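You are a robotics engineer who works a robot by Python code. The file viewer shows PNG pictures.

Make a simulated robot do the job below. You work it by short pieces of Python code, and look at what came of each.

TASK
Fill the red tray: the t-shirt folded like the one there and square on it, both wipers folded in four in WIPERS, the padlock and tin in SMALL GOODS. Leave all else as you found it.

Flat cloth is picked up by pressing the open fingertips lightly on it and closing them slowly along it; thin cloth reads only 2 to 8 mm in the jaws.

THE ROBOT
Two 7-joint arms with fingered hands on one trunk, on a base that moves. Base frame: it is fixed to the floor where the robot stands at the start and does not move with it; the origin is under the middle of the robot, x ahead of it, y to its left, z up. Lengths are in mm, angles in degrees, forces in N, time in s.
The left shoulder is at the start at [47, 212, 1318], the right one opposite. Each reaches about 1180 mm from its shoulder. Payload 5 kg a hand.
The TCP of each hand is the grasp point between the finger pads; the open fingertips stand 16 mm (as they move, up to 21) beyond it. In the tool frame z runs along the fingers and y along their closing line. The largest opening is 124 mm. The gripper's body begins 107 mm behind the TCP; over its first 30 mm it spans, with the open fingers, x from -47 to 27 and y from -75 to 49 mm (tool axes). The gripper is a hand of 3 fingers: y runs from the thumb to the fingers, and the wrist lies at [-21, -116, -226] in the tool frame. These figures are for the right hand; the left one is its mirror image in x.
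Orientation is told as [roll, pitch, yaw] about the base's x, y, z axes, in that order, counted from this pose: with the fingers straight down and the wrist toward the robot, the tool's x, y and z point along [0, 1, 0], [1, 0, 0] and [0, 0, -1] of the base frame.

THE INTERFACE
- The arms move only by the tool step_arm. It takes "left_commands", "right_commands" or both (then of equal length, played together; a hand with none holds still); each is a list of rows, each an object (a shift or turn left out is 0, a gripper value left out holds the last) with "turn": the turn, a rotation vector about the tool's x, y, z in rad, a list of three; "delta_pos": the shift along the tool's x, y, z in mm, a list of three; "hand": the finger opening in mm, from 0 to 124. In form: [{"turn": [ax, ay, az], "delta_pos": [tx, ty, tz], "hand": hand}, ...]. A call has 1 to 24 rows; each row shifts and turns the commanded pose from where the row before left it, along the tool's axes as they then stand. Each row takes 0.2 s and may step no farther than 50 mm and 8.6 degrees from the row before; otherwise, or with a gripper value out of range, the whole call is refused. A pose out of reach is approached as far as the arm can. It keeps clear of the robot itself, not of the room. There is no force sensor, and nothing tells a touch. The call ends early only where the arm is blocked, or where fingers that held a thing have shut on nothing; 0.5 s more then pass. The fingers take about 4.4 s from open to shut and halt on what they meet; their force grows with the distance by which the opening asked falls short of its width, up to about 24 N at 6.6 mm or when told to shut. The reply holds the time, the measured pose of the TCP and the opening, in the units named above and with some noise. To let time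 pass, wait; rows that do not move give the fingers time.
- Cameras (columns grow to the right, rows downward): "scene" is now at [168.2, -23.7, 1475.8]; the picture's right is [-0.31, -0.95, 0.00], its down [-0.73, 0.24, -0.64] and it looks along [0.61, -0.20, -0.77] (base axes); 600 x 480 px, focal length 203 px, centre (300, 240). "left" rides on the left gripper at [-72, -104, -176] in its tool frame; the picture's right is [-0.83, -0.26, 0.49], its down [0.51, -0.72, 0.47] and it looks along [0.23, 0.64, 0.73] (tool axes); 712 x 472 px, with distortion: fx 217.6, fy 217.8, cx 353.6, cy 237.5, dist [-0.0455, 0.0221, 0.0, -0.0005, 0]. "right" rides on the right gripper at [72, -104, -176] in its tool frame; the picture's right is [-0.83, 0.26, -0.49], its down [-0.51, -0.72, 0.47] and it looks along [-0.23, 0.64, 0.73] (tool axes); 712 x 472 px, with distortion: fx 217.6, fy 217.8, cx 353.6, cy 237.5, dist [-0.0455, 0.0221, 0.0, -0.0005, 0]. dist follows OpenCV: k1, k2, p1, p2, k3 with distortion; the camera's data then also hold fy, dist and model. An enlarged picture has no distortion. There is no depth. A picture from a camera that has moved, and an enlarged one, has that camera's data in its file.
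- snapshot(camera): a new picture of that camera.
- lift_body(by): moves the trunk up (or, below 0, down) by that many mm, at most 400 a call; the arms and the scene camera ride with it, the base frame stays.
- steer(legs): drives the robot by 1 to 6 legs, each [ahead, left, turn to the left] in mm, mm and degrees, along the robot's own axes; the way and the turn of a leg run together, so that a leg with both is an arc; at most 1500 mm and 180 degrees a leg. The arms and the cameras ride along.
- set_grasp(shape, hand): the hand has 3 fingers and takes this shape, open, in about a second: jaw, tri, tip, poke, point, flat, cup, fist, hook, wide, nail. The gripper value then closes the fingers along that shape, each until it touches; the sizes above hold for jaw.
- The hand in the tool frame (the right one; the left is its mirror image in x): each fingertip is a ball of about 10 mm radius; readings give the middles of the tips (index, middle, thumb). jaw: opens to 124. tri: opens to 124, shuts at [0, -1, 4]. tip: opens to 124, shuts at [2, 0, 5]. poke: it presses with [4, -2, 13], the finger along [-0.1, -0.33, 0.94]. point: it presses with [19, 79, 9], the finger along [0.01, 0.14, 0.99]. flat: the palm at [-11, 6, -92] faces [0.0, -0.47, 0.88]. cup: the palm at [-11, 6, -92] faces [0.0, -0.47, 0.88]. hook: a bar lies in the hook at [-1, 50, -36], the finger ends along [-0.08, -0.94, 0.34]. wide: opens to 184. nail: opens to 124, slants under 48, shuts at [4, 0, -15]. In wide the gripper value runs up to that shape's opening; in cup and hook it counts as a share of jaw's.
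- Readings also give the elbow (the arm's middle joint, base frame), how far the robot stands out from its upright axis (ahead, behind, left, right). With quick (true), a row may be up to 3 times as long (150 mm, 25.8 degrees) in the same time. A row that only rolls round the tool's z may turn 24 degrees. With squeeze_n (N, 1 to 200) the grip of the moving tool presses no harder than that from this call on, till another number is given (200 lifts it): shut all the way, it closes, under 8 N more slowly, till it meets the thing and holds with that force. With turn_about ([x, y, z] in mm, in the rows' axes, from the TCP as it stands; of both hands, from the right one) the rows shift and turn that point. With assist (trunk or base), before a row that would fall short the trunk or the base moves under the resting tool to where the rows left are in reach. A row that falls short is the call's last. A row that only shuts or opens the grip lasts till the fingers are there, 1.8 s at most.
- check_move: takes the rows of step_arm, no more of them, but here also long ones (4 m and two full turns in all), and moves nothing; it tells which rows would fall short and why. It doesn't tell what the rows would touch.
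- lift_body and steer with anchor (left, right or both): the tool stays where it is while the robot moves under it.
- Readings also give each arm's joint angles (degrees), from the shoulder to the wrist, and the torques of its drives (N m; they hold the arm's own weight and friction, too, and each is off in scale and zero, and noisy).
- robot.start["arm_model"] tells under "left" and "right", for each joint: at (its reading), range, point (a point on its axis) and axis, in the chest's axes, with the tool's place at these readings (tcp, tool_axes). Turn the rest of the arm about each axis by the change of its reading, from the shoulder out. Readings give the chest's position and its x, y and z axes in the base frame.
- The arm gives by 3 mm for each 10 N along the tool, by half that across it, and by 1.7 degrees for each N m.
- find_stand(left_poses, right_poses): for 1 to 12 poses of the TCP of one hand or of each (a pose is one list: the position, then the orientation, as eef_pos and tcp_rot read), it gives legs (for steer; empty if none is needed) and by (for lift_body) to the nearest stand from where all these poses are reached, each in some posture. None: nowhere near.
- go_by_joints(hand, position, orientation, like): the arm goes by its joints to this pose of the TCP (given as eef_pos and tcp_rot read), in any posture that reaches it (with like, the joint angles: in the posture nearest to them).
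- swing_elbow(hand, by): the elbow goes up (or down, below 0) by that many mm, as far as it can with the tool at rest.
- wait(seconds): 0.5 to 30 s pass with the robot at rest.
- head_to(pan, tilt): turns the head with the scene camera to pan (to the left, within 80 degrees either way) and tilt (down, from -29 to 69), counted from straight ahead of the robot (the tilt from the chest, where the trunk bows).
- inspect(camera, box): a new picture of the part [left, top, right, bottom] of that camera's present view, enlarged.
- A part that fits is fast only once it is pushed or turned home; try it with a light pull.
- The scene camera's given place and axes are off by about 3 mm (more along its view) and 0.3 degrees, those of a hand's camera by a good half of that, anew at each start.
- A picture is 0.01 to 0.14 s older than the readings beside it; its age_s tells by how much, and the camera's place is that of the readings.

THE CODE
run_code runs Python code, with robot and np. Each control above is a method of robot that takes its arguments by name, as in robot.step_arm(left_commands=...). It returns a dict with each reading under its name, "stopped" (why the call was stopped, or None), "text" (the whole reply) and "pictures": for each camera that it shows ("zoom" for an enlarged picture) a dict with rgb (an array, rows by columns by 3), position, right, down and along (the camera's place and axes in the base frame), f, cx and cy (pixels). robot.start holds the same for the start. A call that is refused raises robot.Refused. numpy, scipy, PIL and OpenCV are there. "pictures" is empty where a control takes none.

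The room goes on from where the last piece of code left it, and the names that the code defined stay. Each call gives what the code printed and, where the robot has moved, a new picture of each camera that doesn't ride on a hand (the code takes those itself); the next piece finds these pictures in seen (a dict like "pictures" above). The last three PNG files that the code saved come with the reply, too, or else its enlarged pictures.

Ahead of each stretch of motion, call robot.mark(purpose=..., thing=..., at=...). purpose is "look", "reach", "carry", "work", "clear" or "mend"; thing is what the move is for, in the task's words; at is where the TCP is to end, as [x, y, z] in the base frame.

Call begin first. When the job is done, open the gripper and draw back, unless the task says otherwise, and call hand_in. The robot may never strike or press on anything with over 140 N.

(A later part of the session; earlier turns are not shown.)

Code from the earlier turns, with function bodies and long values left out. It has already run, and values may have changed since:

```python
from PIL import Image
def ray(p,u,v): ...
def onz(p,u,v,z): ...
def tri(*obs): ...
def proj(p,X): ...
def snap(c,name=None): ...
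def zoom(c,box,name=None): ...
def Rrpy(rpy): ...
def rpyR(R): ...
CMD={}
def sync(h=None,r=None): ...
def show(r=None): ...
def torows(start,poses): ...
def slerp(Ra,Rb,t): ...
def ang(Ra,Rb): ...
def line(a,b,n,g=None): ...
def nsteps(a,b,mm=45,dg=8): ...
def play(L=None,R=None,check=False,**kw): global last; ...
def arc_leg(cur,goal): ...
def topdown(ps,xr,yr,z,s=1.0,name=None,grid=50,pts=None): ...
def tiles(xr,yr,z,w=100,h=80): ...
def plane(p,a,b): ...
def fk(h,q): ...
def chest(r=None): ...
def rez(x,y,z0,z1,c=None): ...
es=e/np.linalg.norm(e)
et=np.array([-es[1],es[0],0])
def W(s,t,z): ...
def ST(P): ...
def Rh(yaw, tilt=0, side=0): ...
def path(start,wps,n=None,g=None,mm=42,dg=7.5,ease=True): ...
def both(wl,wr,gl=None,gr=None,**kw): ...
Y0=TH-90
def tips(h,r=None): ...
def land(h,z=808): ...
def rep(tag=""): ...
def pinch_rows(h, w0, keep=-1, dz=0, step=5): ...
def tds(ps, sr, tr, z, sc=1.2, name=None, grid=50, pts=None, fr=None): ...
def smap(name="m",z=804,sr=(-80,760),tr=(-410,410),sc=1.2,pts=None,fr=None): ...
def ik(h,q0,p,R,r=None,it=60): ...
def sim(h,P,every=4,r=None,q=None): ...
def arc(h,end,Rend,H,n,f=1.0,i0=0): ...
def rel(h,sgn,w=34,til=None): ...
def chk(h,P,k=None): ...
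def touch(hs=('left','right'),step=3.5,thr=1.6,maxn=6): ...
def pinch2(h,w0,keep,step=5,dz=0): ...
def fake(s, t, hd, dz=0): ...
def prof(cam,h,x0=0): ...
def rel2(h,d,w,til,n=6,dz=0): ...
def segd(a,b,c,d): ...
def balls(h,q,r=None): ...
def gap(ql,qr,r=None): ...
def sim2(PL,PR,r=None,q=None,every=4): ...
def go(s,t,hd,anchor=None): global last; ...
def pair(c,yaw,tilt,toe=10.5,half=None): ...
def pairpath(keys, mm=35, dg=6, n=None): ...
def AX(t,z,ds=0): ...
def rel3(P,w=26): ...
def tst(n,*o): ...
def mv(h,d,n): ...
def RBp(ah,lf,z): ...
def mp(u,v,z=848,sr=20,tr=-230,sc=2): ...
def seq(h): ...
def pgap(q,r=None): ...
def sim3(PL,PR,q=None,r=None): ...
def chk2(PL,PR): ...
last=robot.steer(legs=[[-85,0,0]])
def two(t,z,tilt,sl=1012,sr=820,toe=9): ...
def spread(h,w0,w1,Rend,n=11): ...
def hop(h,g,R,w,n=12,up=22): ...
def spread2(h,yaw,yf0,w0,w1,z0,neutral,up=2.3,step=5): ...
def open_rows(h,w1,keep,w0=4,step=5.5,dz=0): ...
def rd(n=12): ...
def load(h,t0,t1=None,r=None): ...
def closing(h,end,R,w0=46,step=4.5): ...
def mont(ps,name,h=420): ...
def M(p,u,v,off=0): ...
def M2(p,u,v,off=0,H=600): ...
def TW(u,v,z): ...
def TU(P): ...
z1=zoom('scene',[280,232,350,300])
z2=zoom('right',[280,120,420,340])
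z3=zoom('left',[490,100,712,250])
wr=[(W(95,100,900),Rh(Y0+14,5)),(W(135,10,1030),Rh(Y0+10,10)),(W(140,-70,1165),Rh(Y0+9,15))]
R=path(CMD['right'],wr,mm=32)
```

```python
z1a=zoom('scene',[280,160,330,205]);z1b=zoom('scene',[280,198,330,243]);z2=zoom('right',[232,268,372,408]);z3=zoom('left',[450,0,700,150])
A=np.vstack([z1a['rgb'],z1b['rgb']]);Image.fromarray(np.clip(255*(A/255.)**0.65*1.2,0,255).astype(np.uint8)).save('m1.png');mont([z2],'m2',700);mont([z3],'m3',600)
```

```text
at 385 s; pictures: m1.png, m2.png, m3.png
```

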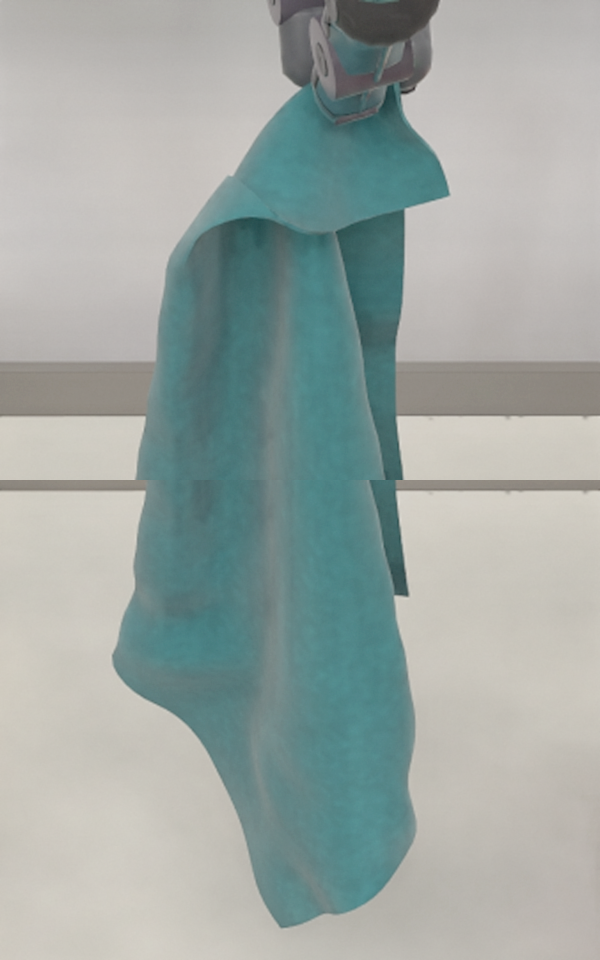

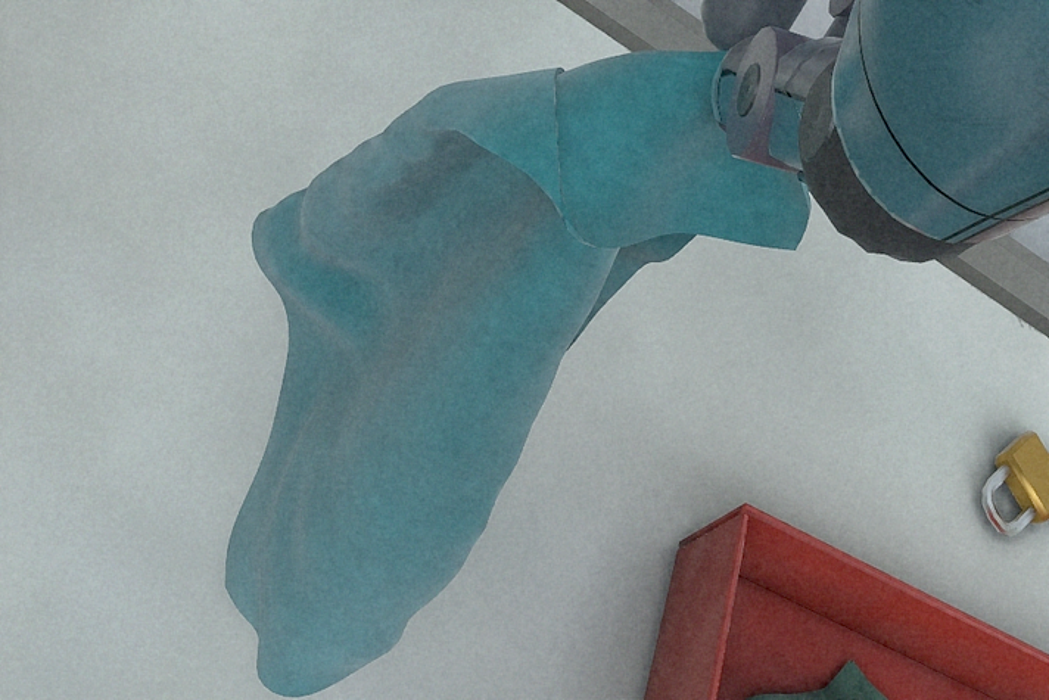

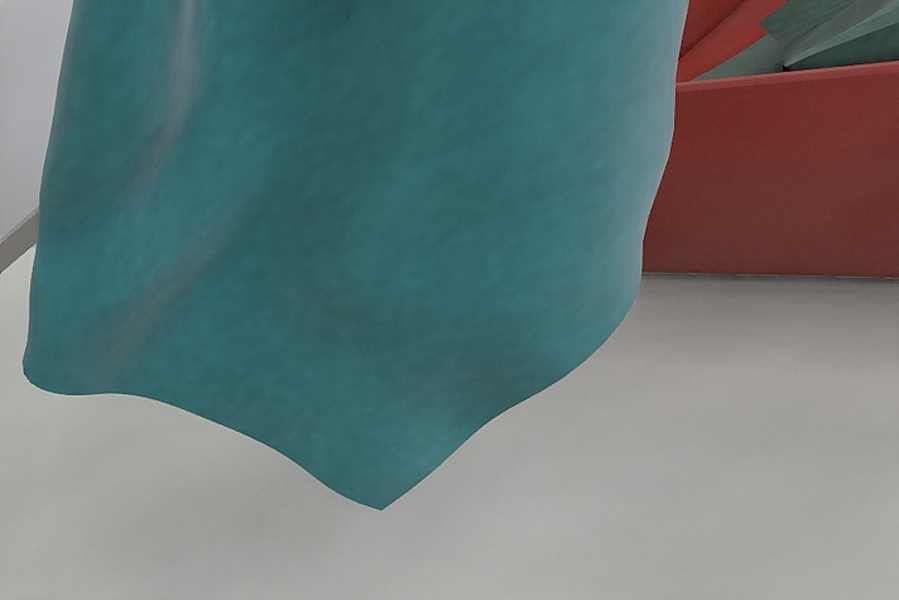

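```python
def ray(p,u,v):
    d=np.array(p['along'])+np.array(p['right'])*(u-p['cx'])/p['f']+np.array(p['down'])*(v-p['cy'])/p['f'];return np.array(p['position'],float),d/np.linalg.norm(d)
o,d1=ray(z1a,405,215);_,d2=ray(z1b,408,117);n=np.cross(d1,d2)
for u,v in [(695,236),(660,262),(615,292),(570,350)]:
    o2,d=ray(*M2(z2,u,v,0,700));k=((o-o2)@n)/(d@n);P=o2+k*d;print((u,v),ST(P),round(P[2]))
for z in (930,940,950,960): print(z,ST(onz(z1b,408,117,z)))
tst("bottom",(z1b,282,447),M2(z3,381,510,0,600))
tst("left bulge",(z1b,113,178),M2(z3,25,372,0,600))
tst("right bulge",(z1b,412,360),M2(z3,635,300,0,600))
tst("BL",(z1a,450,195),M2(z2,795,249,0,700))
tst("curl",(z1a,230,177),M2(z2,558,68,0,700))
print([ (np.round(ST(p)),round(p[2])) for p in tips('right')])
```

```text
(695, 236) [120.82 -85.57] 1090
(660, 262) [118.7  -93.66] 1062
(615, 292) [ 115.07 -109.26] 1016
(570, 350) [ 113.68 -101.73] 988
930 [ 108.07 -144.29]
940 [ 109.26 -132.11]
950 [ 110.44 -119.92]
960 [ 111.63 -107.74]
bottom [158.04 -39.67] z 853.0 [0.9, 0.9]
left bulge [ 223.02 -105.85] z 933.4 [1.2, 1.2]
right bulge [112.67 -26.88] z 898.6 [10.3, 10.3]
BL [107.58 -75.27] z 1117.4 [1.8, 1.8]
curl [176.23 -76.94] z 1121.6 [0.8, 0.8]
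[(array([151., -81.]), 1164), (array([126., -82.]), 1165), (array([142., -68.]), 1164)]
at 385 s; pictures: none, as the robot has not moved
```

```python
RR=Rh(Y0+92,10)
wr=[(W(140,-70,1185),RR)]
for yw,sd,tl in [(0,-65,0),(0,-75,0),(-10,-65,0)]:
    RL=Rh(Y0+yw,tl,sd)
    L,R=both([(W(400,-40,975),slerp(CMD['left'][1],RL,0.55)),(W(300,-100,1000),RL)],wr,48.,None,mm=30,dg=6.5)
    L2=L+line(L[-1][:2],(W(160,-100,985),RL),5)
    print(yw,sd,len(L));q=sim3(L2,R)
    print(chk2(L2,R+[R[-1]]*5))
```

```text
0 -65 14
rows 19 arm gap (137, 6, 9) pillar 646 ik err 0 end q [ 45.  16. -18.  93.  61. -52.  39.] [ 84.  22. -36.  80.  91. -94. -44.]
True
0 -75 14
rows 19 arm gap (163, 9, 9) pillar 638 ik err 0 end q [ 43.  14. -16.  91.  71. -47.  33.] [ 84.  22. -36.  80.  91. -94. -44.]
True
-10 -65 14
rows 19 arm gap (143, 6, 9) pillar 636 ik err 0 end q [ 50.  17. -19.  86.  74. -57.  26.] [ 84.  22. -36.  80.  91. -94. -44.]
True
at 386 s; pictures: scene
```

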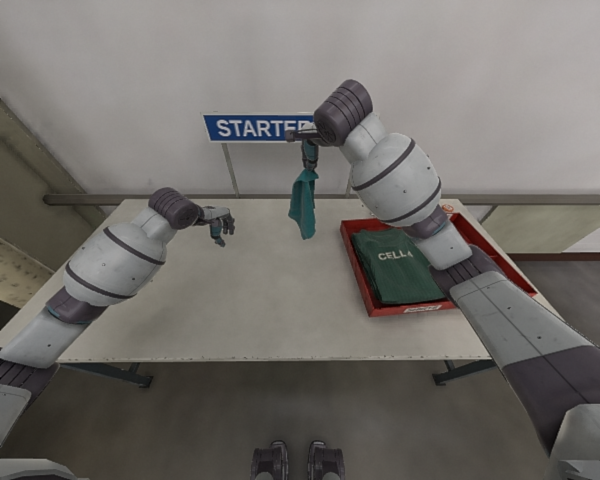

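```python
RL=Rh(Y0,0,-70)
L,R=both([(W(400,-40,970),slerp(CMD['left'][1],RL,0.55)),(W(300,-100,1000),RL)],wr,48.,None,mm=30,dg=6.0)
robot.mark(purpose="mend",thing="blue wiper",at=list(W(160,-100,985)))
play(L,R);rep()
pr=snap('right','r');pl=snap('left','l');zb=zoom('scene',[235,145,365,255],'zb')
```

```text
left cmd [1585.95   13.36 1000.  ] err [-0.35 -0.46  0.7 ] rot [ 0.1  -0.1   0.05] w 47.0 tipz [4.6 5.6 4.3] tq [36.08, 4.18, 10.79, 20.24, 1.27, 0.88, 0.52]
 right cmd [1424.33   32.84 1185.  ] err [-0.13 -0.54  0.9 ] rot [ 0.1  -0.3  -0.15] w 3.3 tipz [ 3.3  4.  -0.2] tq [57.33, 1.28, 14.06, 13.61, 1.15, 1.14, 0.16]
at 390 s; pictures: scene, r.png, l.png, zb.png
```

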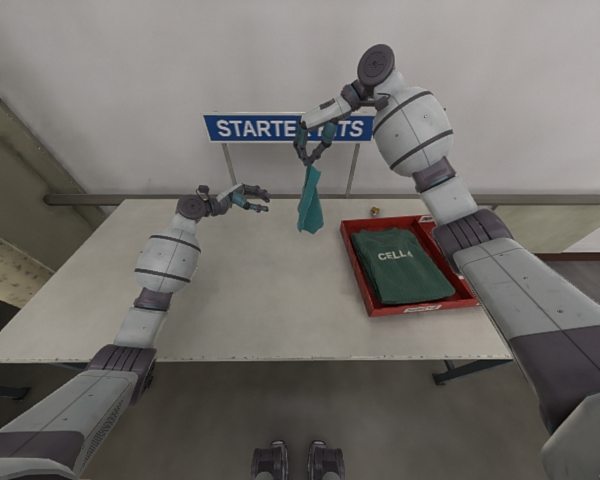

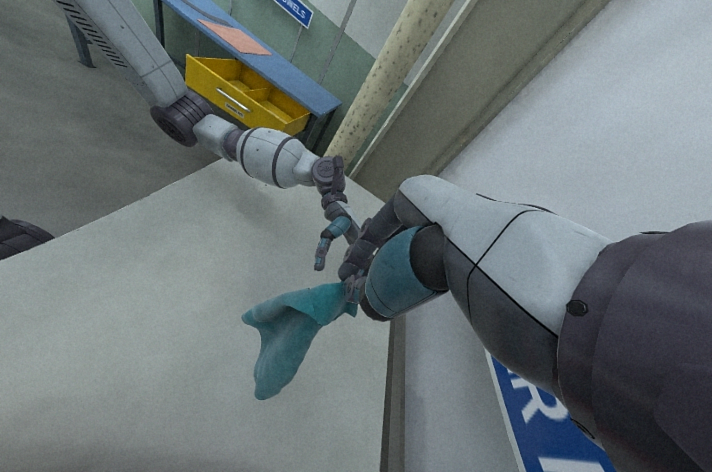

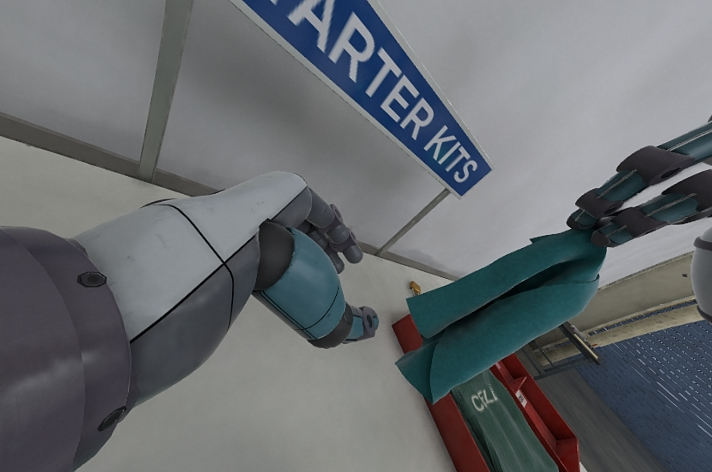

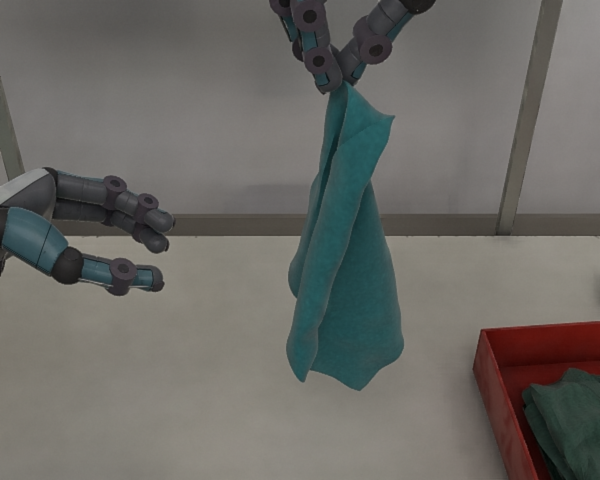

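```python
z3=zoom('left',[380,215,620,415]);z4=zoom('left',[385,270,505,410]);z1=zoom('scene',[283,190,333,240])
mont([z3],'m1',750);mont([z4,z1],'m2',640)
```

```text
at 391 s; pictures: m1.png, m2.png
```

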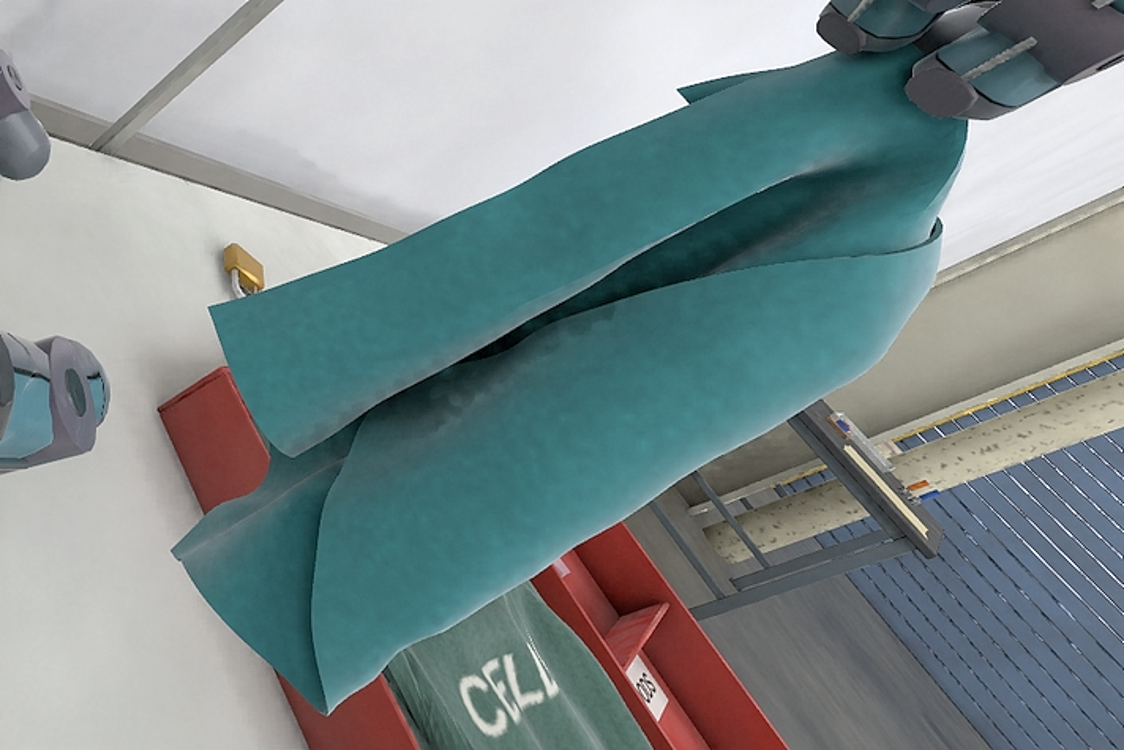

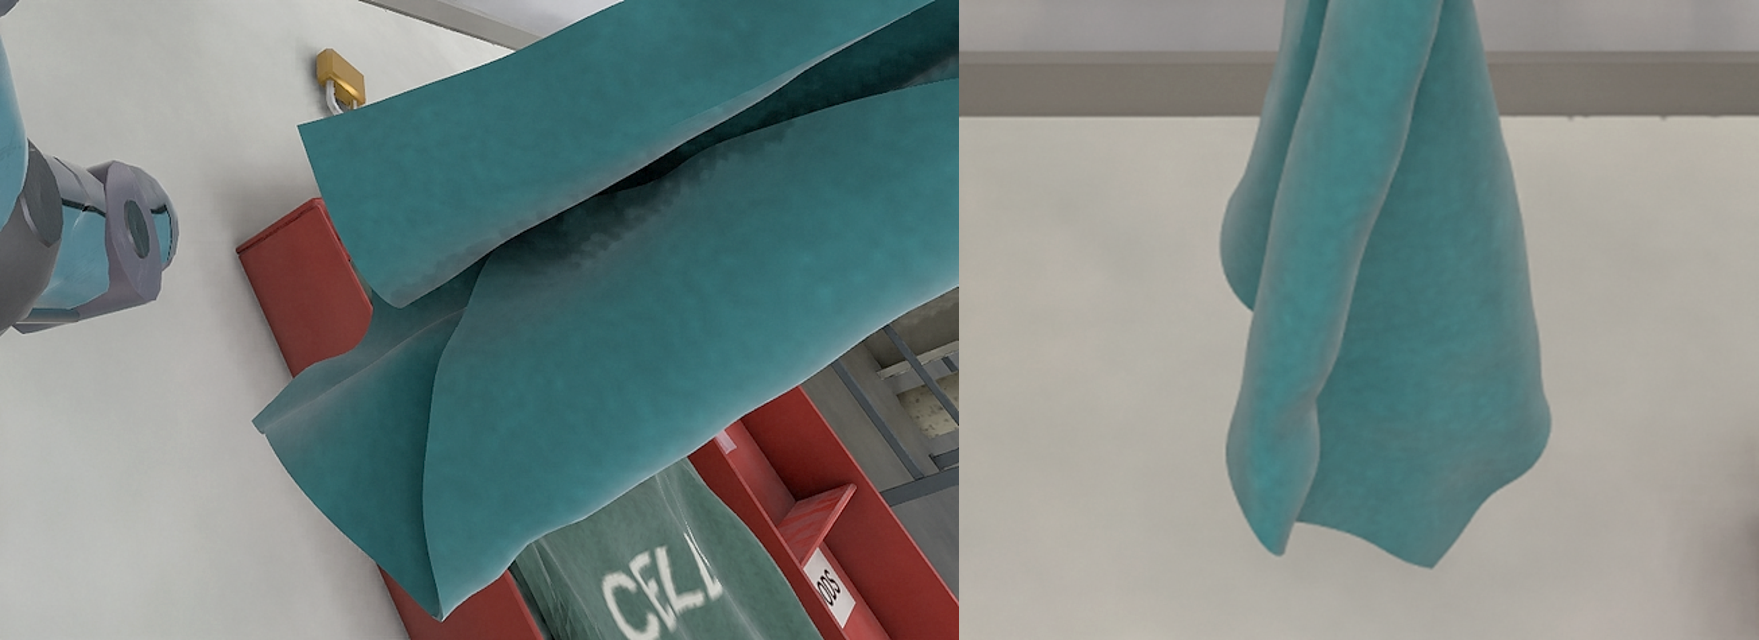

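```python
for z in (965,972,980,988): print(z,"BR",ST(onz(*M2(z4,298,125,0,640),z)),"foldpt",ST(onz(*M2(z4,400,305,0,640),z)))
tst("fold pt",M2(z4,398,305,0,640),M2(z1,1253,310,959,640))
tst("bottom",M2(z4,253,420,0,640),M2(z1,1432,568,959,640))
tst("near roll tip",M2(z4,442,620,0,640),M2(z1,1282,555,959,640))
o,d=ray(*M2(z4,298,125,0,640));print(ST(o),o[2])
P0=np.mean(tips('right'),0)
for k in range(280,380,10):
    P=o+k*d;print(k,ST(P),round(P[2]),"dist to pinch",round(np.linalg.norm(P-P0)),"scene px",proj(z1,P[None])[0]*640/480+[959,0])
```

```text
965 BR [ 156.86 -119.34] foldpt [146.6  -59.33]
972 BR [ 168.96 -114.04] foldpt [159.14 -56.59]
980 BR [ 182.78 -107.98] foldpt [173.46 -53.46]
988 BR [ 196.61 -101.91] foldpt [187.79 -50.34]
fold pt [173.05 -53.94] z 979.4 [0.3, 0.3]
bottom [114.73 -55.72] z 869.7 [1.0, 1.0]
near roll tip [164.59  12.3 ] z 946.2 [0.5, 0.5]
[439.59   4.65] 1128.6
280 [213.01 -94.72] 997 dist to pinch 200 scene px [1117.96  174.35]
290 [204.92 -98.27] 993 dist to pinch 202 scene px [1146.    179.45]
300 [ 196.83 -101.82] 988 dist to pinch 205 scene px [1173.62  184.48]
310 [ 188.73 -105.36] 983 dist to pinch 208 scene px [1200.83  189.44]
320 [ 180.64 -108.91] 979 dist to pinch 212 scene px [1227.63  194.32]
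330 [ 172.55 -112.46] 974 dist to pinch 216 scene px [1254.05  199.13]
340 [ 164.46 -116.01] 969 dist to pinch 220 scene px [1280.08  203.87]
350 [ 156.37 -119.56] 965 dist to pinch 225 scene px [1305.74  208.54]
360 [ 148.27 -123.11] 960 dist to pinch 230 scene px [1331.02  213.15]
370 [ 140.18 -126.66] 955 dist to pinch 235 scene px [1355.95  217.68]
at 391 s; pictures: none, as the robot has not moved
```

```python
for yr,yl in [(128,-20),(140,-20),(150,-15)]:
    RR=Rh(Y0+yr,6);RL=Rh(Y0+yl,0,-70)
    L,R=both([(W(275,-70,1022),RL)],[(W(140,-30,1185),RR)],48.,None,mm=25,dg=5.0)
    L2=L+line(L[-1][:2],(W(175,-30,1000),RL),5)
    print(yr,yl,len(L));q=sim3(L2,R)
    print(chk2(L2,R+[R[-1]]*5))
```

```text
128 -20 9
rows 14 arm gap (147, 8, 9) pillar 694 ik err 0 end q [ 46.  19. -17.  91.  86. -64.  21.] [  89.   17.  -41.   71.  101. -114.  -70.]
True
140 -20 11
rows 16 arm gap (146, 8, 9) pillar 694 ik err 0 end q [ 46.  19. -17.  91.  86. -64.  21.] [  97.   19.  -55.   66.  112. -114.  -82.]
True
150 -15 13
rows 18 arm gap (146, 9, 9) pillar 698 ik err 0 end q [ 43.  20. -16.  94.  81. -60.  26.] [ 104.   19.  -69.   62.  121. -114.  -94.]
True
at 391 s; pictures: scene
```

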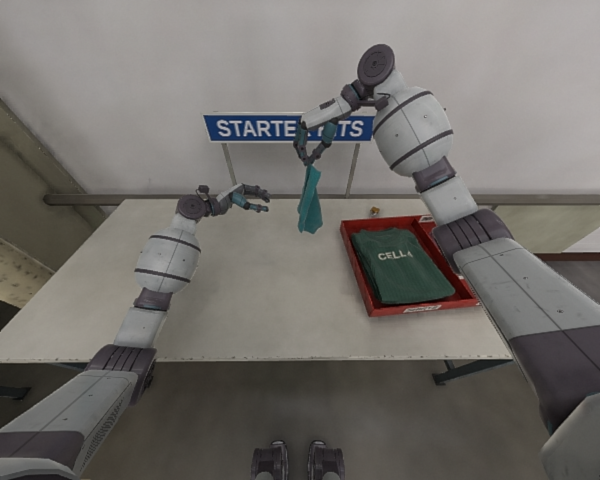

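```python
RR=Rh(Y0+130,10);RL=Rh(Y0-22,0,-70)
L,R=both([(W(268,-88,1012),RL)],[(W(140,-50,1168),RR)],48.,None,mm=25,dg=5.0)
sim3(L,R)
if chk2(L,R): play(L,R);rep()
z3=zoom('left',[300,170,640,420]);z1=zoom('scene',[250,150,350,250]);z2=zoom('right',[220,200,420,420])
mont([z3],'m1',700);mont([z1,z2],'m2',640)
```

```text
rows 9 arm gap (171, 9, 9) pillar 697 ik err 0 end q [ 53.  22. -13.  77.  94. -73.  12.] [  90.   16.  -42.   63.  104. -114.  -76.]
 left cmd [1553.23   23.24 1012.  ] err [-0.03  0.16  0.5 ] rot [ 0.2  -0.1  -0.05] w 47.0 tipz [4.6 5.6 4.3] tq [42.51, 2.45, 10.83, 19.67, 1.74, 0.3, 0.48]
 right cmd [1423.02   52.79 1168.  ] err [-0.32 -0.39  0.  ] rot [-0.2  -0.3  -0.15] w 3.3 tipz [3.9 3.8 0.1] tq [61.14, 0.81, 16.32, 10.33, 1.49, 0.14, 0.06]
at 393 s; pictures: scene, m1.png, m2.png
```

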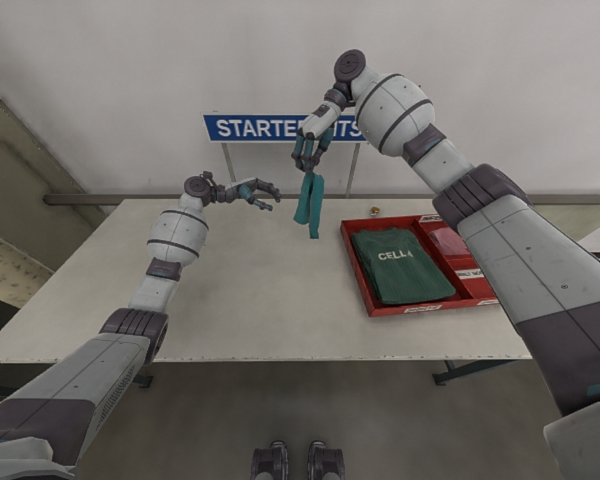

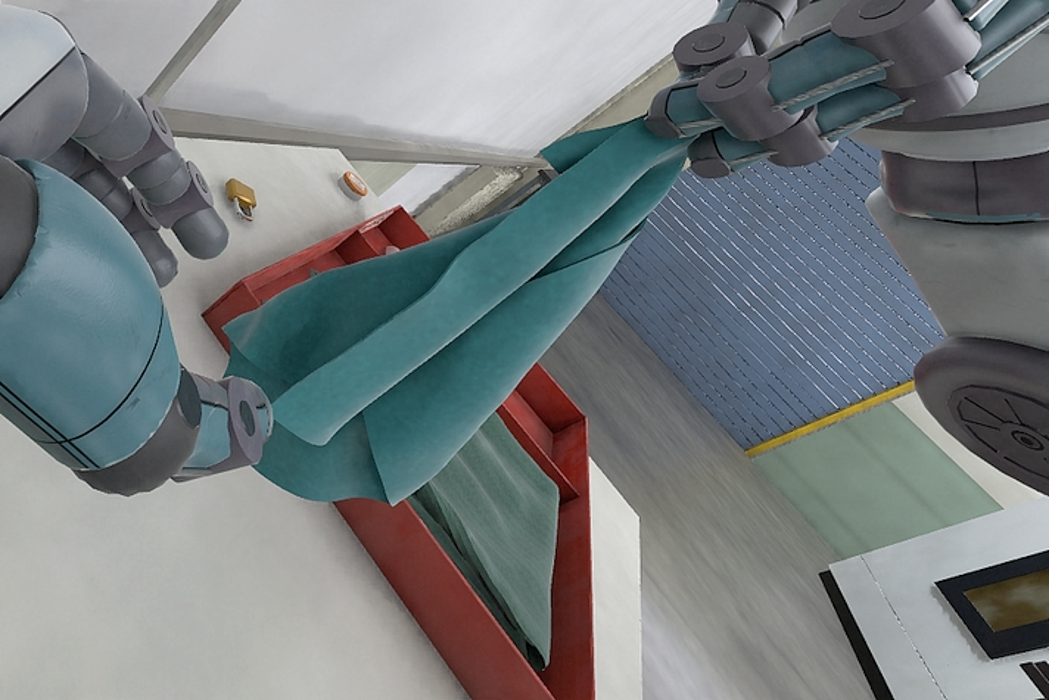

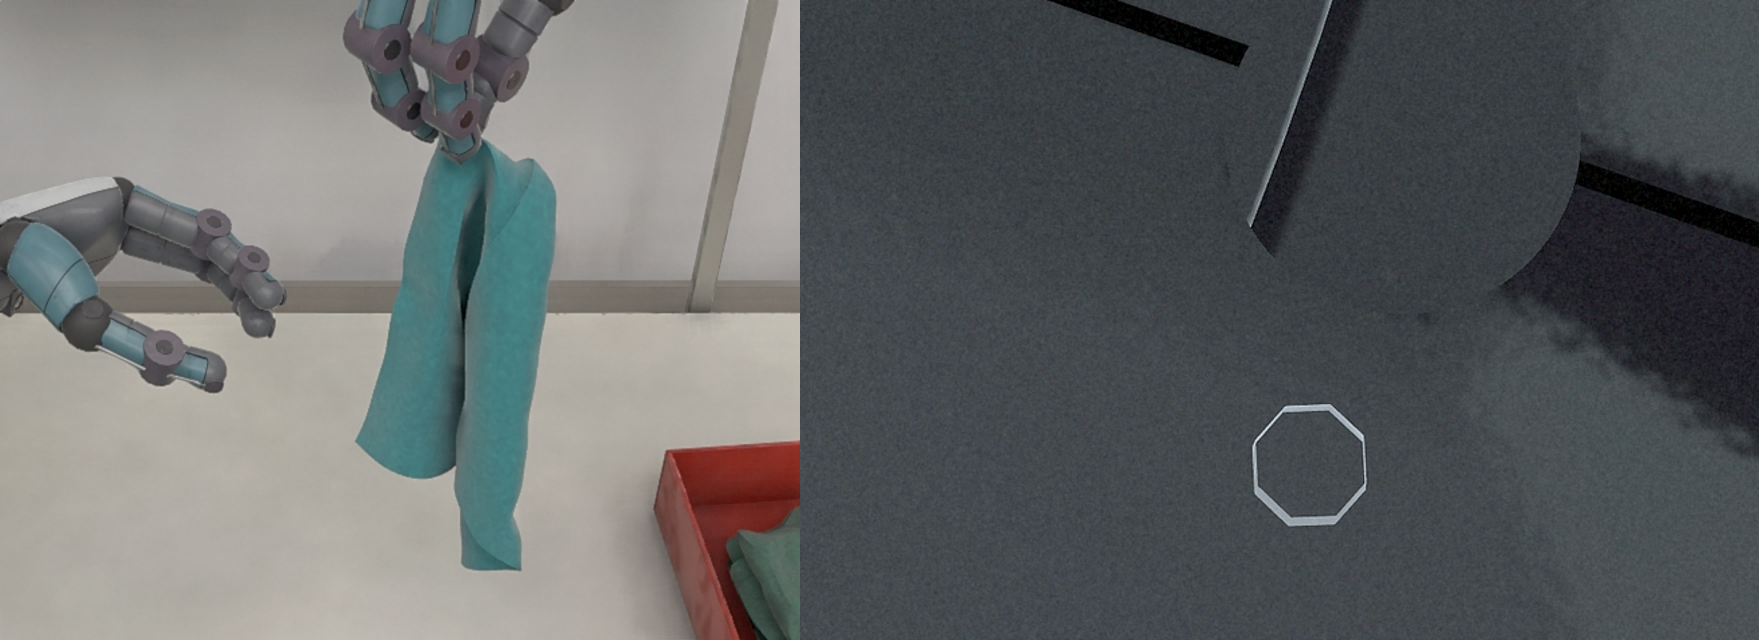

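```python
tst("BR",M2(z3,273,405,0,700),M2(z1,355,441,0,640))
tst("fold",M2(z3,322,445,0,700),M2(z1,428,477,0,640))
o,d1=ray(*M2(z1,355,441,0,640));_,d2=ray(*M2(z1,385,345,0,640));n=np.cross(d1,d2)
for u,v in [(310,378),(350,350),(400,315)]:
    o2,d=ray(*M2(z3,u,v,0,700));k=((o-o2)@n)/(d@n);P=o2+k*d;print((u,v),ST(P),round(P[2]))
print([ (np.round(ST(p)),round(p[2])) for p in tips('left')])
tst("thumb",M2(z3,252,412,0,700),M2(z1,208,372,0,640))
tst("index",M2(z3,205,236,0,700),M2(z1,268,292,0,640))
```

```text
BR [197.12 -48.86] z 963.5 [2.8, 2.8]
fold [156.75 -23.69] z 952.0 [2.4, 2.4]
(310, 378) [190.99 -51.  ] 987
(350, 350) [185.24 -51.08] 1010
(400, 315) [178.39 -51.18] 1036
[(array([ 249., -115.]), 1019), (array([ 256., -119.]), 996), (array([277., -54.]), 1011)]
thumb [278.26 -48.84] z 1014.8 [2.2, 2.2]
index [ 249.56 -113.98] z 1019.7 [0.3, 0.3]
at 393 s; pictures: none, as the robot has not moved
```

```python
RL=Rh(Y0-26,0,-70);g=W(175,-42,989)
L=path(CMD['left'],[(g-RL[:,2]*45,RL),(g,RL)],mm=20,g=40.)
play(L,None);rep()
z3=zoom('left',[290,190,520,380]);z1=zoom('scene',[265,175,335,245])
mont([z3,z1],'m2',600)
```

```text
left cmd [1457.43   63.06  989.  ] err [-0.73  0.34  0.  ] rot [-0.2  -0.2   0.15] w 39.2 tipz [5.3 3.4 4.3] tq [40.48, -0.72, 9.94, 19.95, 1.8, 0.45, 0.47]
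 right cmd [1423.02   52.79 1168.  ] err [-0.22  0.01  0.3 ] rot [-0.1  -0.2  -0.15] w 3.3 tipz [3.9 3.8 0.1] tq [61.73, 0.86, 16.22, 9.49, 1.44, 0.21, 0.04]
at 395 s; pictures: scene, m2.png
```

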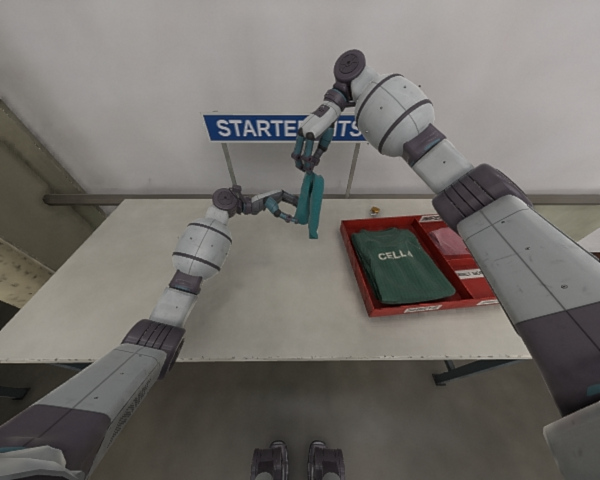

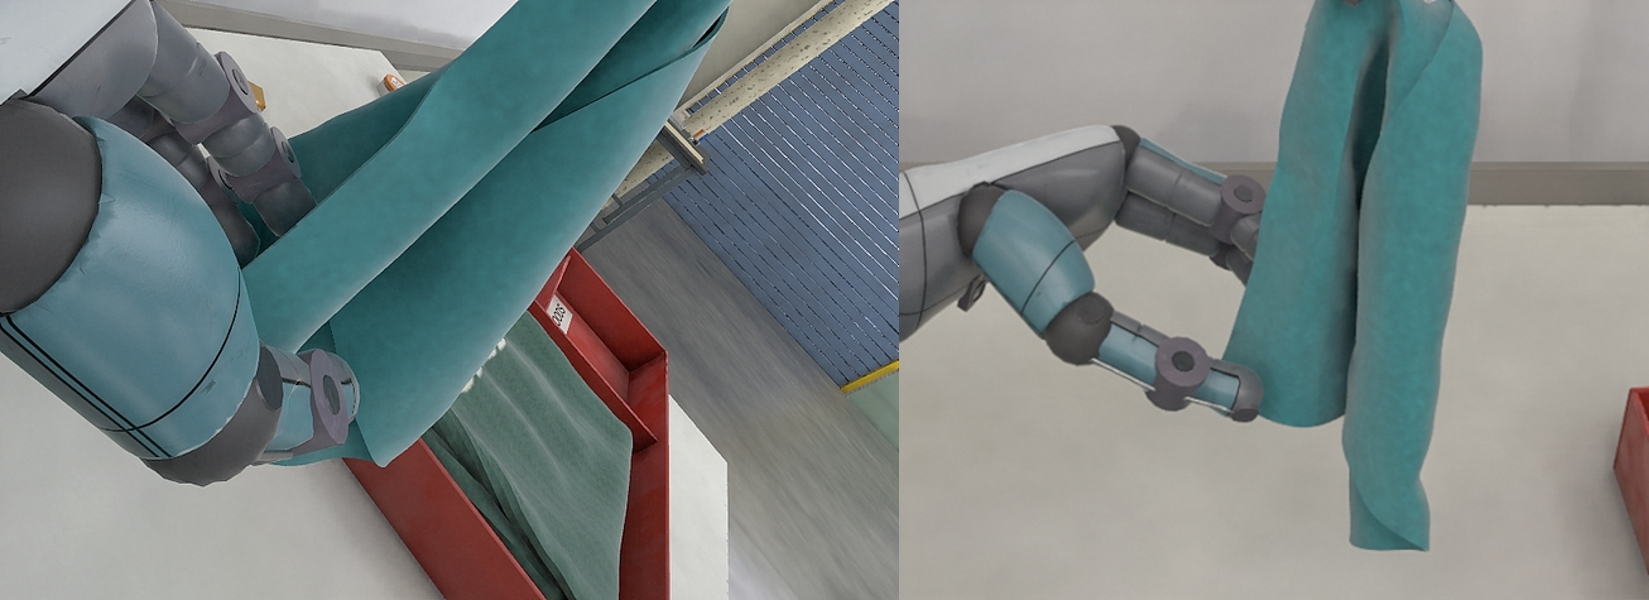

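```python
play([(CMD['left'][0],CMD['left'][1],0.)]*1,None);print(last['left_grip_width'],last['left_fingertips'])
if last['left_grip_width']>8: play([(CMD['left'][0],CMD['left'][1],0.)]*2,None);print(last['left_grip_width'],last['left_fingertips'])
z3=zoom('left',[290,190,520,380]);z1=zoom('scene',[265,175,335,245]);mont([z3,z1],'m2',500)
pR0,RR0=CMD['right'];pL0,RL0=CMD['left'];d0=pL0-pR0;r0=np.linalg.norm(d0);print(r0)
n=16;L=[];R=[]
pR1=W(105,0,1098);RR1=Rh(Y0+88,3);RL1=Rh(Y0-12,5,-8)
ph0=np.arctan2(d0@es,-d0[2])
for i in range(1,n+1):
    u=i/n;k=0.5*u+0.5*(0.5-0.5*np.cos(np.pi*u))
    pr_=pR0+(pR1-pR0)*k;ph=ph0+(np.radians(89)-ph0)*k;r=r0+(168-r0)*min(1,k*2)
    L.append((pr_+r*(np.sin(ph)*es-np.cos(ph)*np.array([0,0,1.]))+et*(d0@et)*(1-k),slerp(RL0,RL1,k),None));R.append((pr_,slerp(RR0,RR1,k),None))
sim3(L,R);print(chk2(L,R))
```

```text
0.0 [[-6.3, 6.5, 6.2], [14.7, 4.0, 3.3], [1.8, -9.2, 3.4]]
182.56505689753445
rows 16 arm gap (97, 8, 8) pillar 671 ik err 0 end q [ 64.  35. -34. 119.  42. -90.  40.] [ 85.  39. -56.  96.  97. -78. -38.]
True
at 398 s; pictures: scene, m2.png
```

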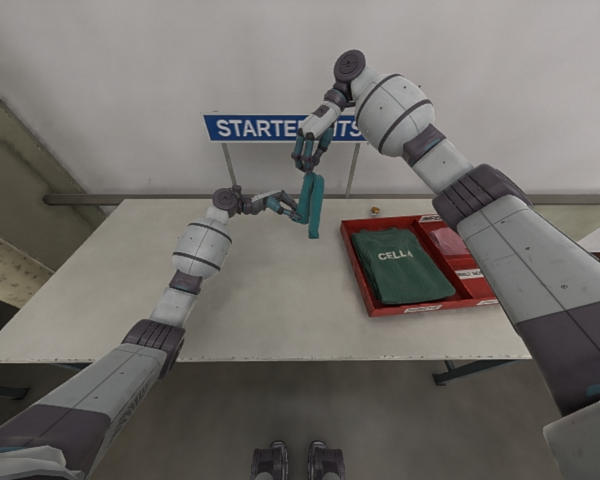

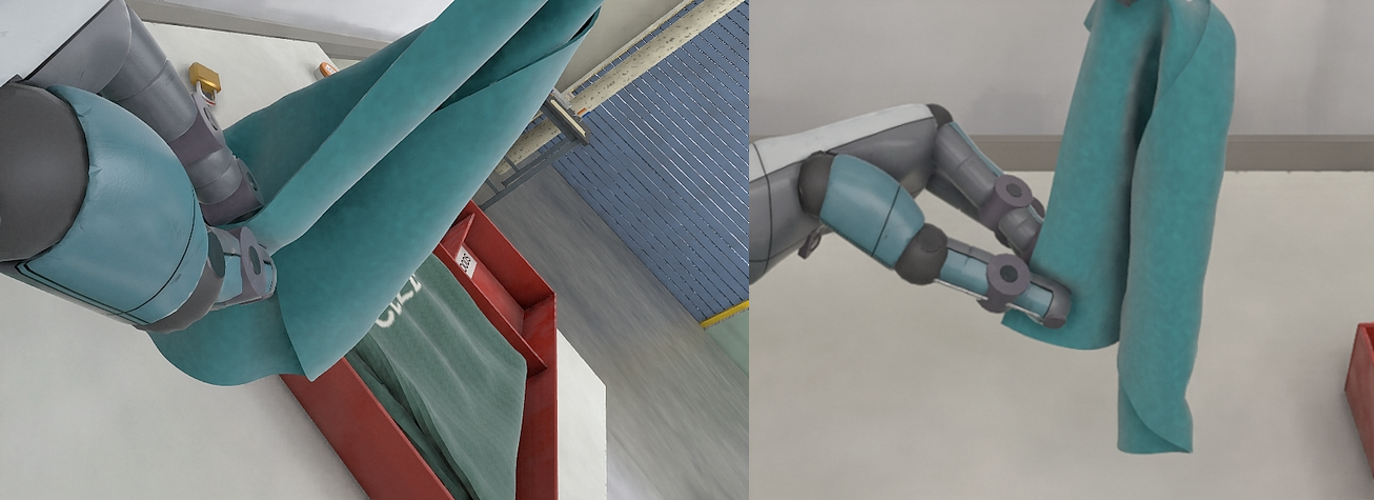

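```python
robot.mark(purpose="mend",thing="blue wiper",at=list(L[-1][0]))
play(L,R);rep();print(last['left_fingertips'],last['right_fingertips'])
pr=snap('right','r');pl=snap('left','l');zb=zoom('scene',[235,160,365,264],'zb')
```

```text
left cmd [1552.45  111.38 1095.07] err [-0.95 -0.18 -0.17] rot [-0.   -0.2   0.25] w 0.0 tipz [5.9 2.3 4. ] tq [38.1, 2.77, 17.29, 9.51, -0.82, 0.04, 0.49]
 right cmd [1384.83  100.4  1098.  ] err [1.37 0.3  0.4 ] rot [-0.1  -0.2   0.25] w 3.3 tipz [3.5 4.6 0.2] tq [49.08, 10.56, 19.78, 5.29, 0.24, 0.33, -0.05]
[[-9.6, 6.1, 5.9], [16.9, 2.1, 2.3], [0.3, -8.1, 4.0]] [[8.8, 10.0, 3.5], [-15.3, 10.3, 4.6], [-0.8, -2.5, 0.2]]
at 403 s; pictures: scene, r.png, l.png, zb.png
```

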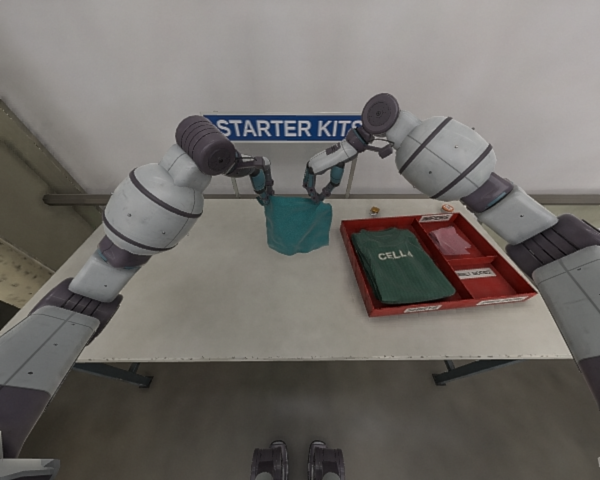

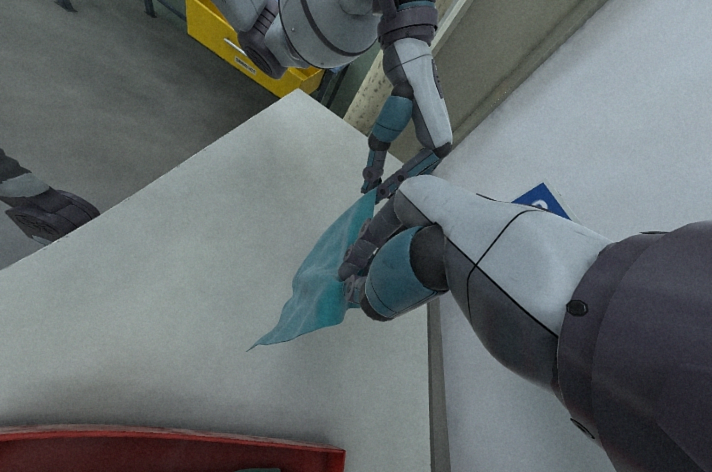

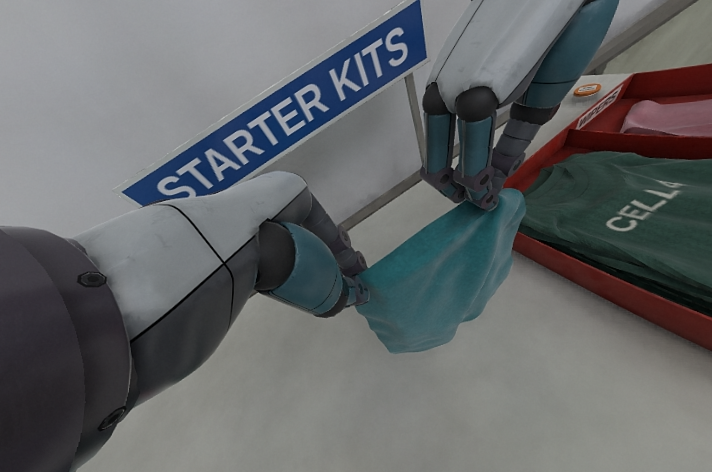

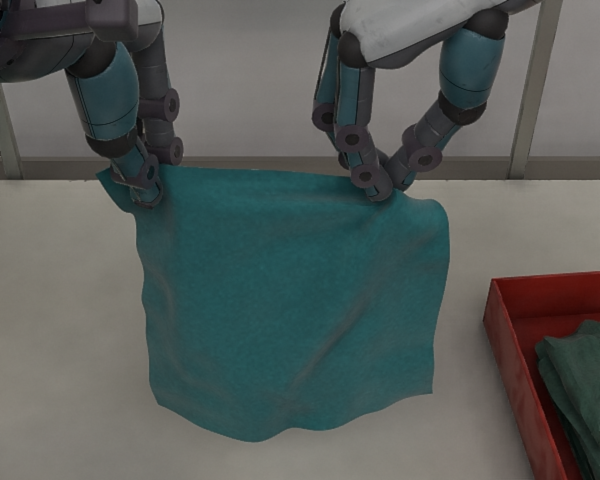

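```python
z1=zoom('scene',[255,185,345,262]);z2=zoom('right',[230,180,400,370]);z3=zoom('left',[340,175,540,365])
mont([z1],'m1',800);mont([z2],'m2',700);mont([z3],'m3',700)
```

```text
at 405 s; pictures: m1.png, m2.png, m3.png
```

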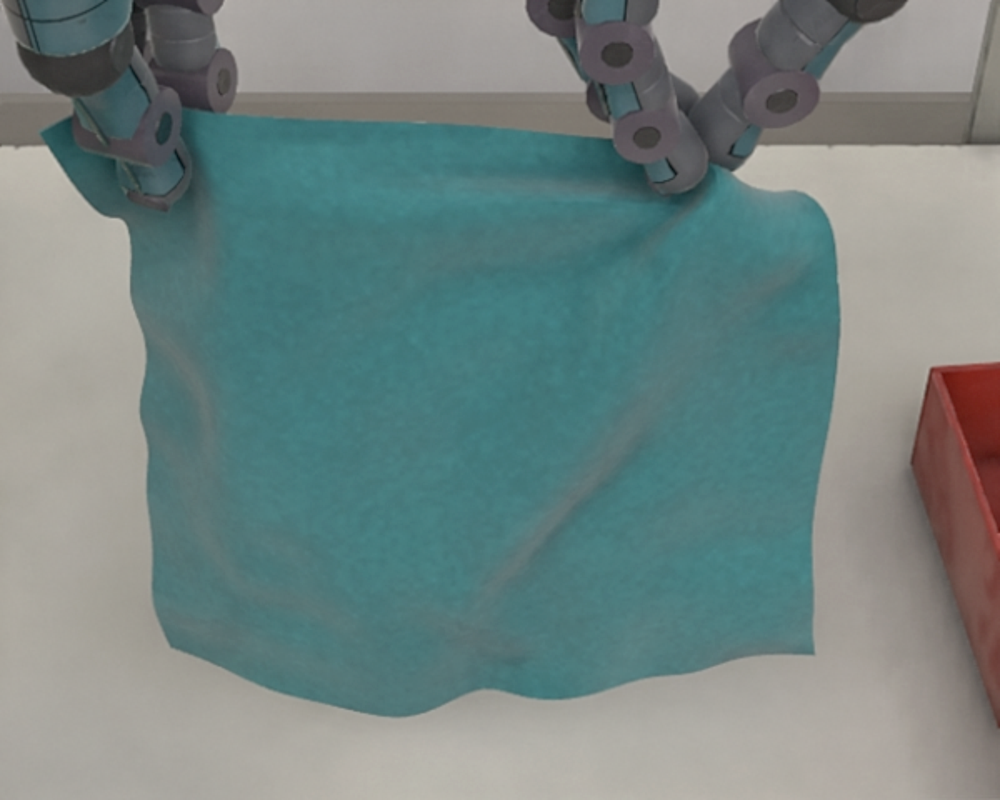

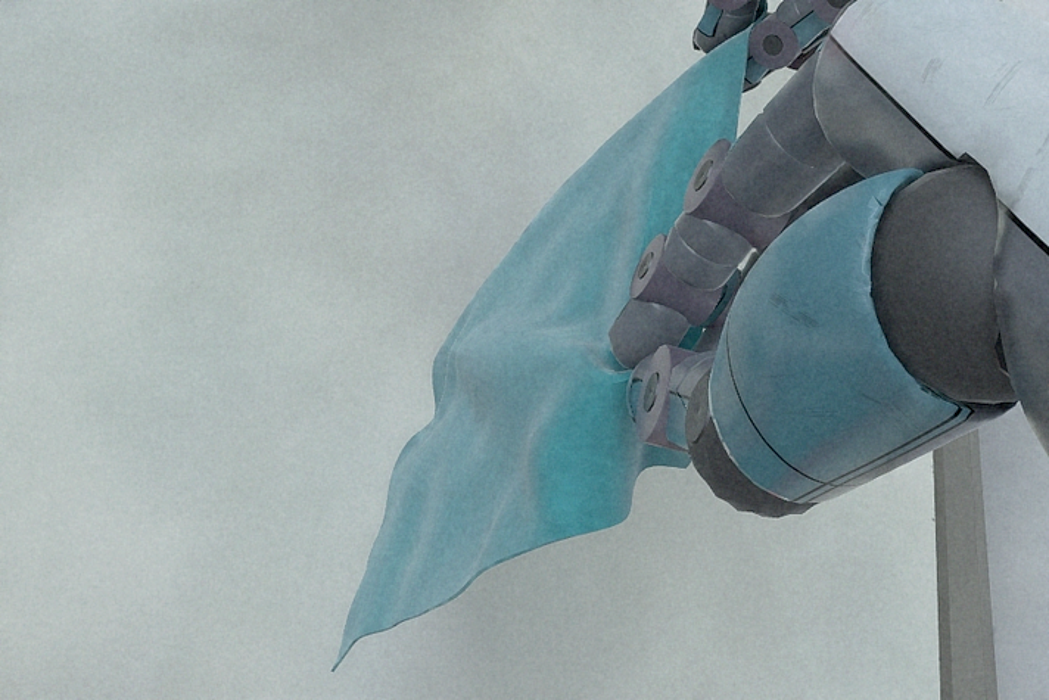

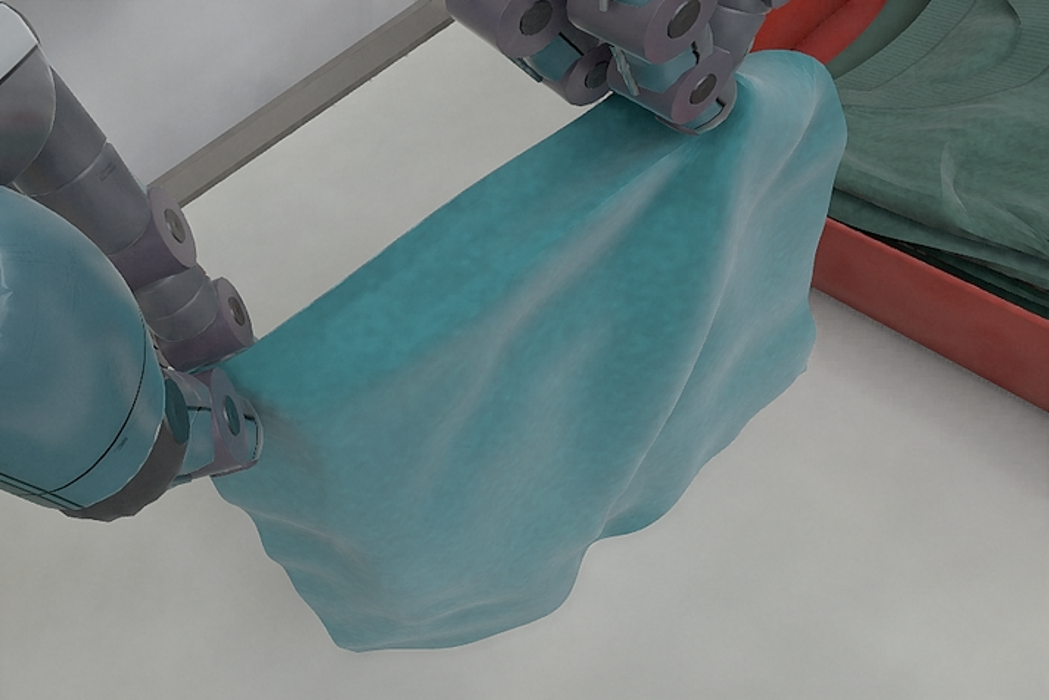

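```python
tst("bot R",M2(z1,815,655,0,800),M2(z2,333,670,0,700),M2(z3,806,371,0,700))
tst("bot L",M2(z1,172,648,0,800),M2(z3,338,645,0,700))
tst("bot mid",M2(z1,487,689,0,800),M2(z3,595,541,0,700))
tst("top R curl",M2(z1,830,225,0,800),M2(z2,625,520,0,700))
for h in ('left','right'): print(h,[ (np.round(ST(p)),round(p[2])) for p in tips(h)])
tst("Lthumb",M2(z1,158,180,0,800),M2(z3,235,440,0,700))
P=onz(*M2(z1,42,133,0,800),1108);print(ST(P))
RL1=CMD['left'][1];RR1=CMD['right'][1]
def duo(keys,**kw):
    # keys: (s of right, t, z of left) ; the hands keep their spacing
    wl=[(W(k[0]+168,k[1],k[2]),Rh(Y0-12,k[3] if len(k)>3 else 5,-6)) for k in keys];wr=[(W(k[0],k[1],k[2]+4),RR1) for k in keys]
    return both(wl,wr,**kw)
L,R=duo([(115,-75,1075),(120,-70,1045),(120,0,1003),(120,65,955),(120,112,918)],mm=22)
print(len(L));sim3(L,R);print(chk2(L,R))
```

```text
bot R [51.6  16.58] z 867.3 [2.0, 1.1, 1.7]
bot L [303.94 -11.67] z 836.9 [2.1, 2.1]
bot mid [175.66  21.37] z 853.0 [1.4, 1.4]
top R curl [73.52 -7.61] z 1060.0 [8.7, 8.7]
left [(array([261.,  -4.]), 1091), (array([288.,  -6.]), 1090), (array([273.,   7.]), 1090)]
right [(array([117.,   9.]), 1095), (array([116., -15.]), 1094), (array([104.,  -1.]), 1098)]
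Lthumb [273.13  12.03] z 1085.3 [1.7, 1.7]
[304.89  19.96]
17
rows 17 arm gap (93, 8, 8) pillar 674 ik err 0 end q [ 40.  43. -37. 130.  26. -77.  45.] [ 70.  46. -63. 111.  87. -63. -35.]
True
at 405 s; pictures: scene
```

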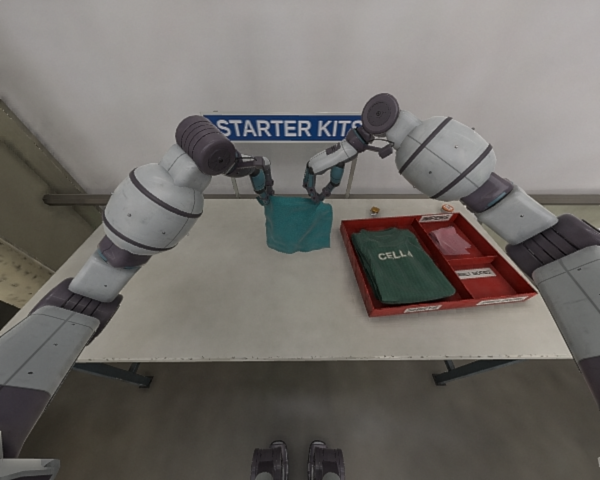

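```python
def duo(keys,**kw):
    wl=[(W(k[0]+166,k[1],k[2]),Rh(Y0-12,5,-6)) for k in keys];wr=[(W(k[0],k[1],k[2]-14),RR1) for k in keys]
    return both(wl,wr,**kw)
L,R=duo([(115,-65,1082),(120,-80,1068),(120,-35,1050),(120,20,1018),(120,72,972),(120,115,928)],mm=20)
print(len(L));sim3(L,R)
robot.mark(purpose="work",thing="blue wiper",at=list(W(286,-5,822)))
if chk2(L,R): play(L,R);rep()
pr=snap('right','r');pl=snap('left','l');zb=zoom('scene',[235,200,365,304],'zb')
```

```text
18
rows 18 arm gap (92, 8, 8) pillar 674 ik err 0 end q [ 41.  43. -37. 131.  27. -78.  45.] [ 69.  46. -63. 111.  86. -62. -36.]
 left cmd [1557.93  226.98  928.  ] err [-1.23  0.12  0.4 ] rot [-0.   -0.1   0.15] w 0.0 tipz [5.9 2.3 4. ] tq [26.88, 5.6, 16.21, 13.58, -0.86, -0.12, 0.41]
 right cmd [1392.28  216.13  914.  ] err [1.52 0.07 0.9 ] rot [-0.1  -0.4   0.25] w 3.3 tipz [3.5 4.1 0.2] tq [40.26, 16.72, 18.46, 8.69, 0.16, 0.29, -0.03]
at 409 s; pictures: scene, r.png, l.png, zb.png
```

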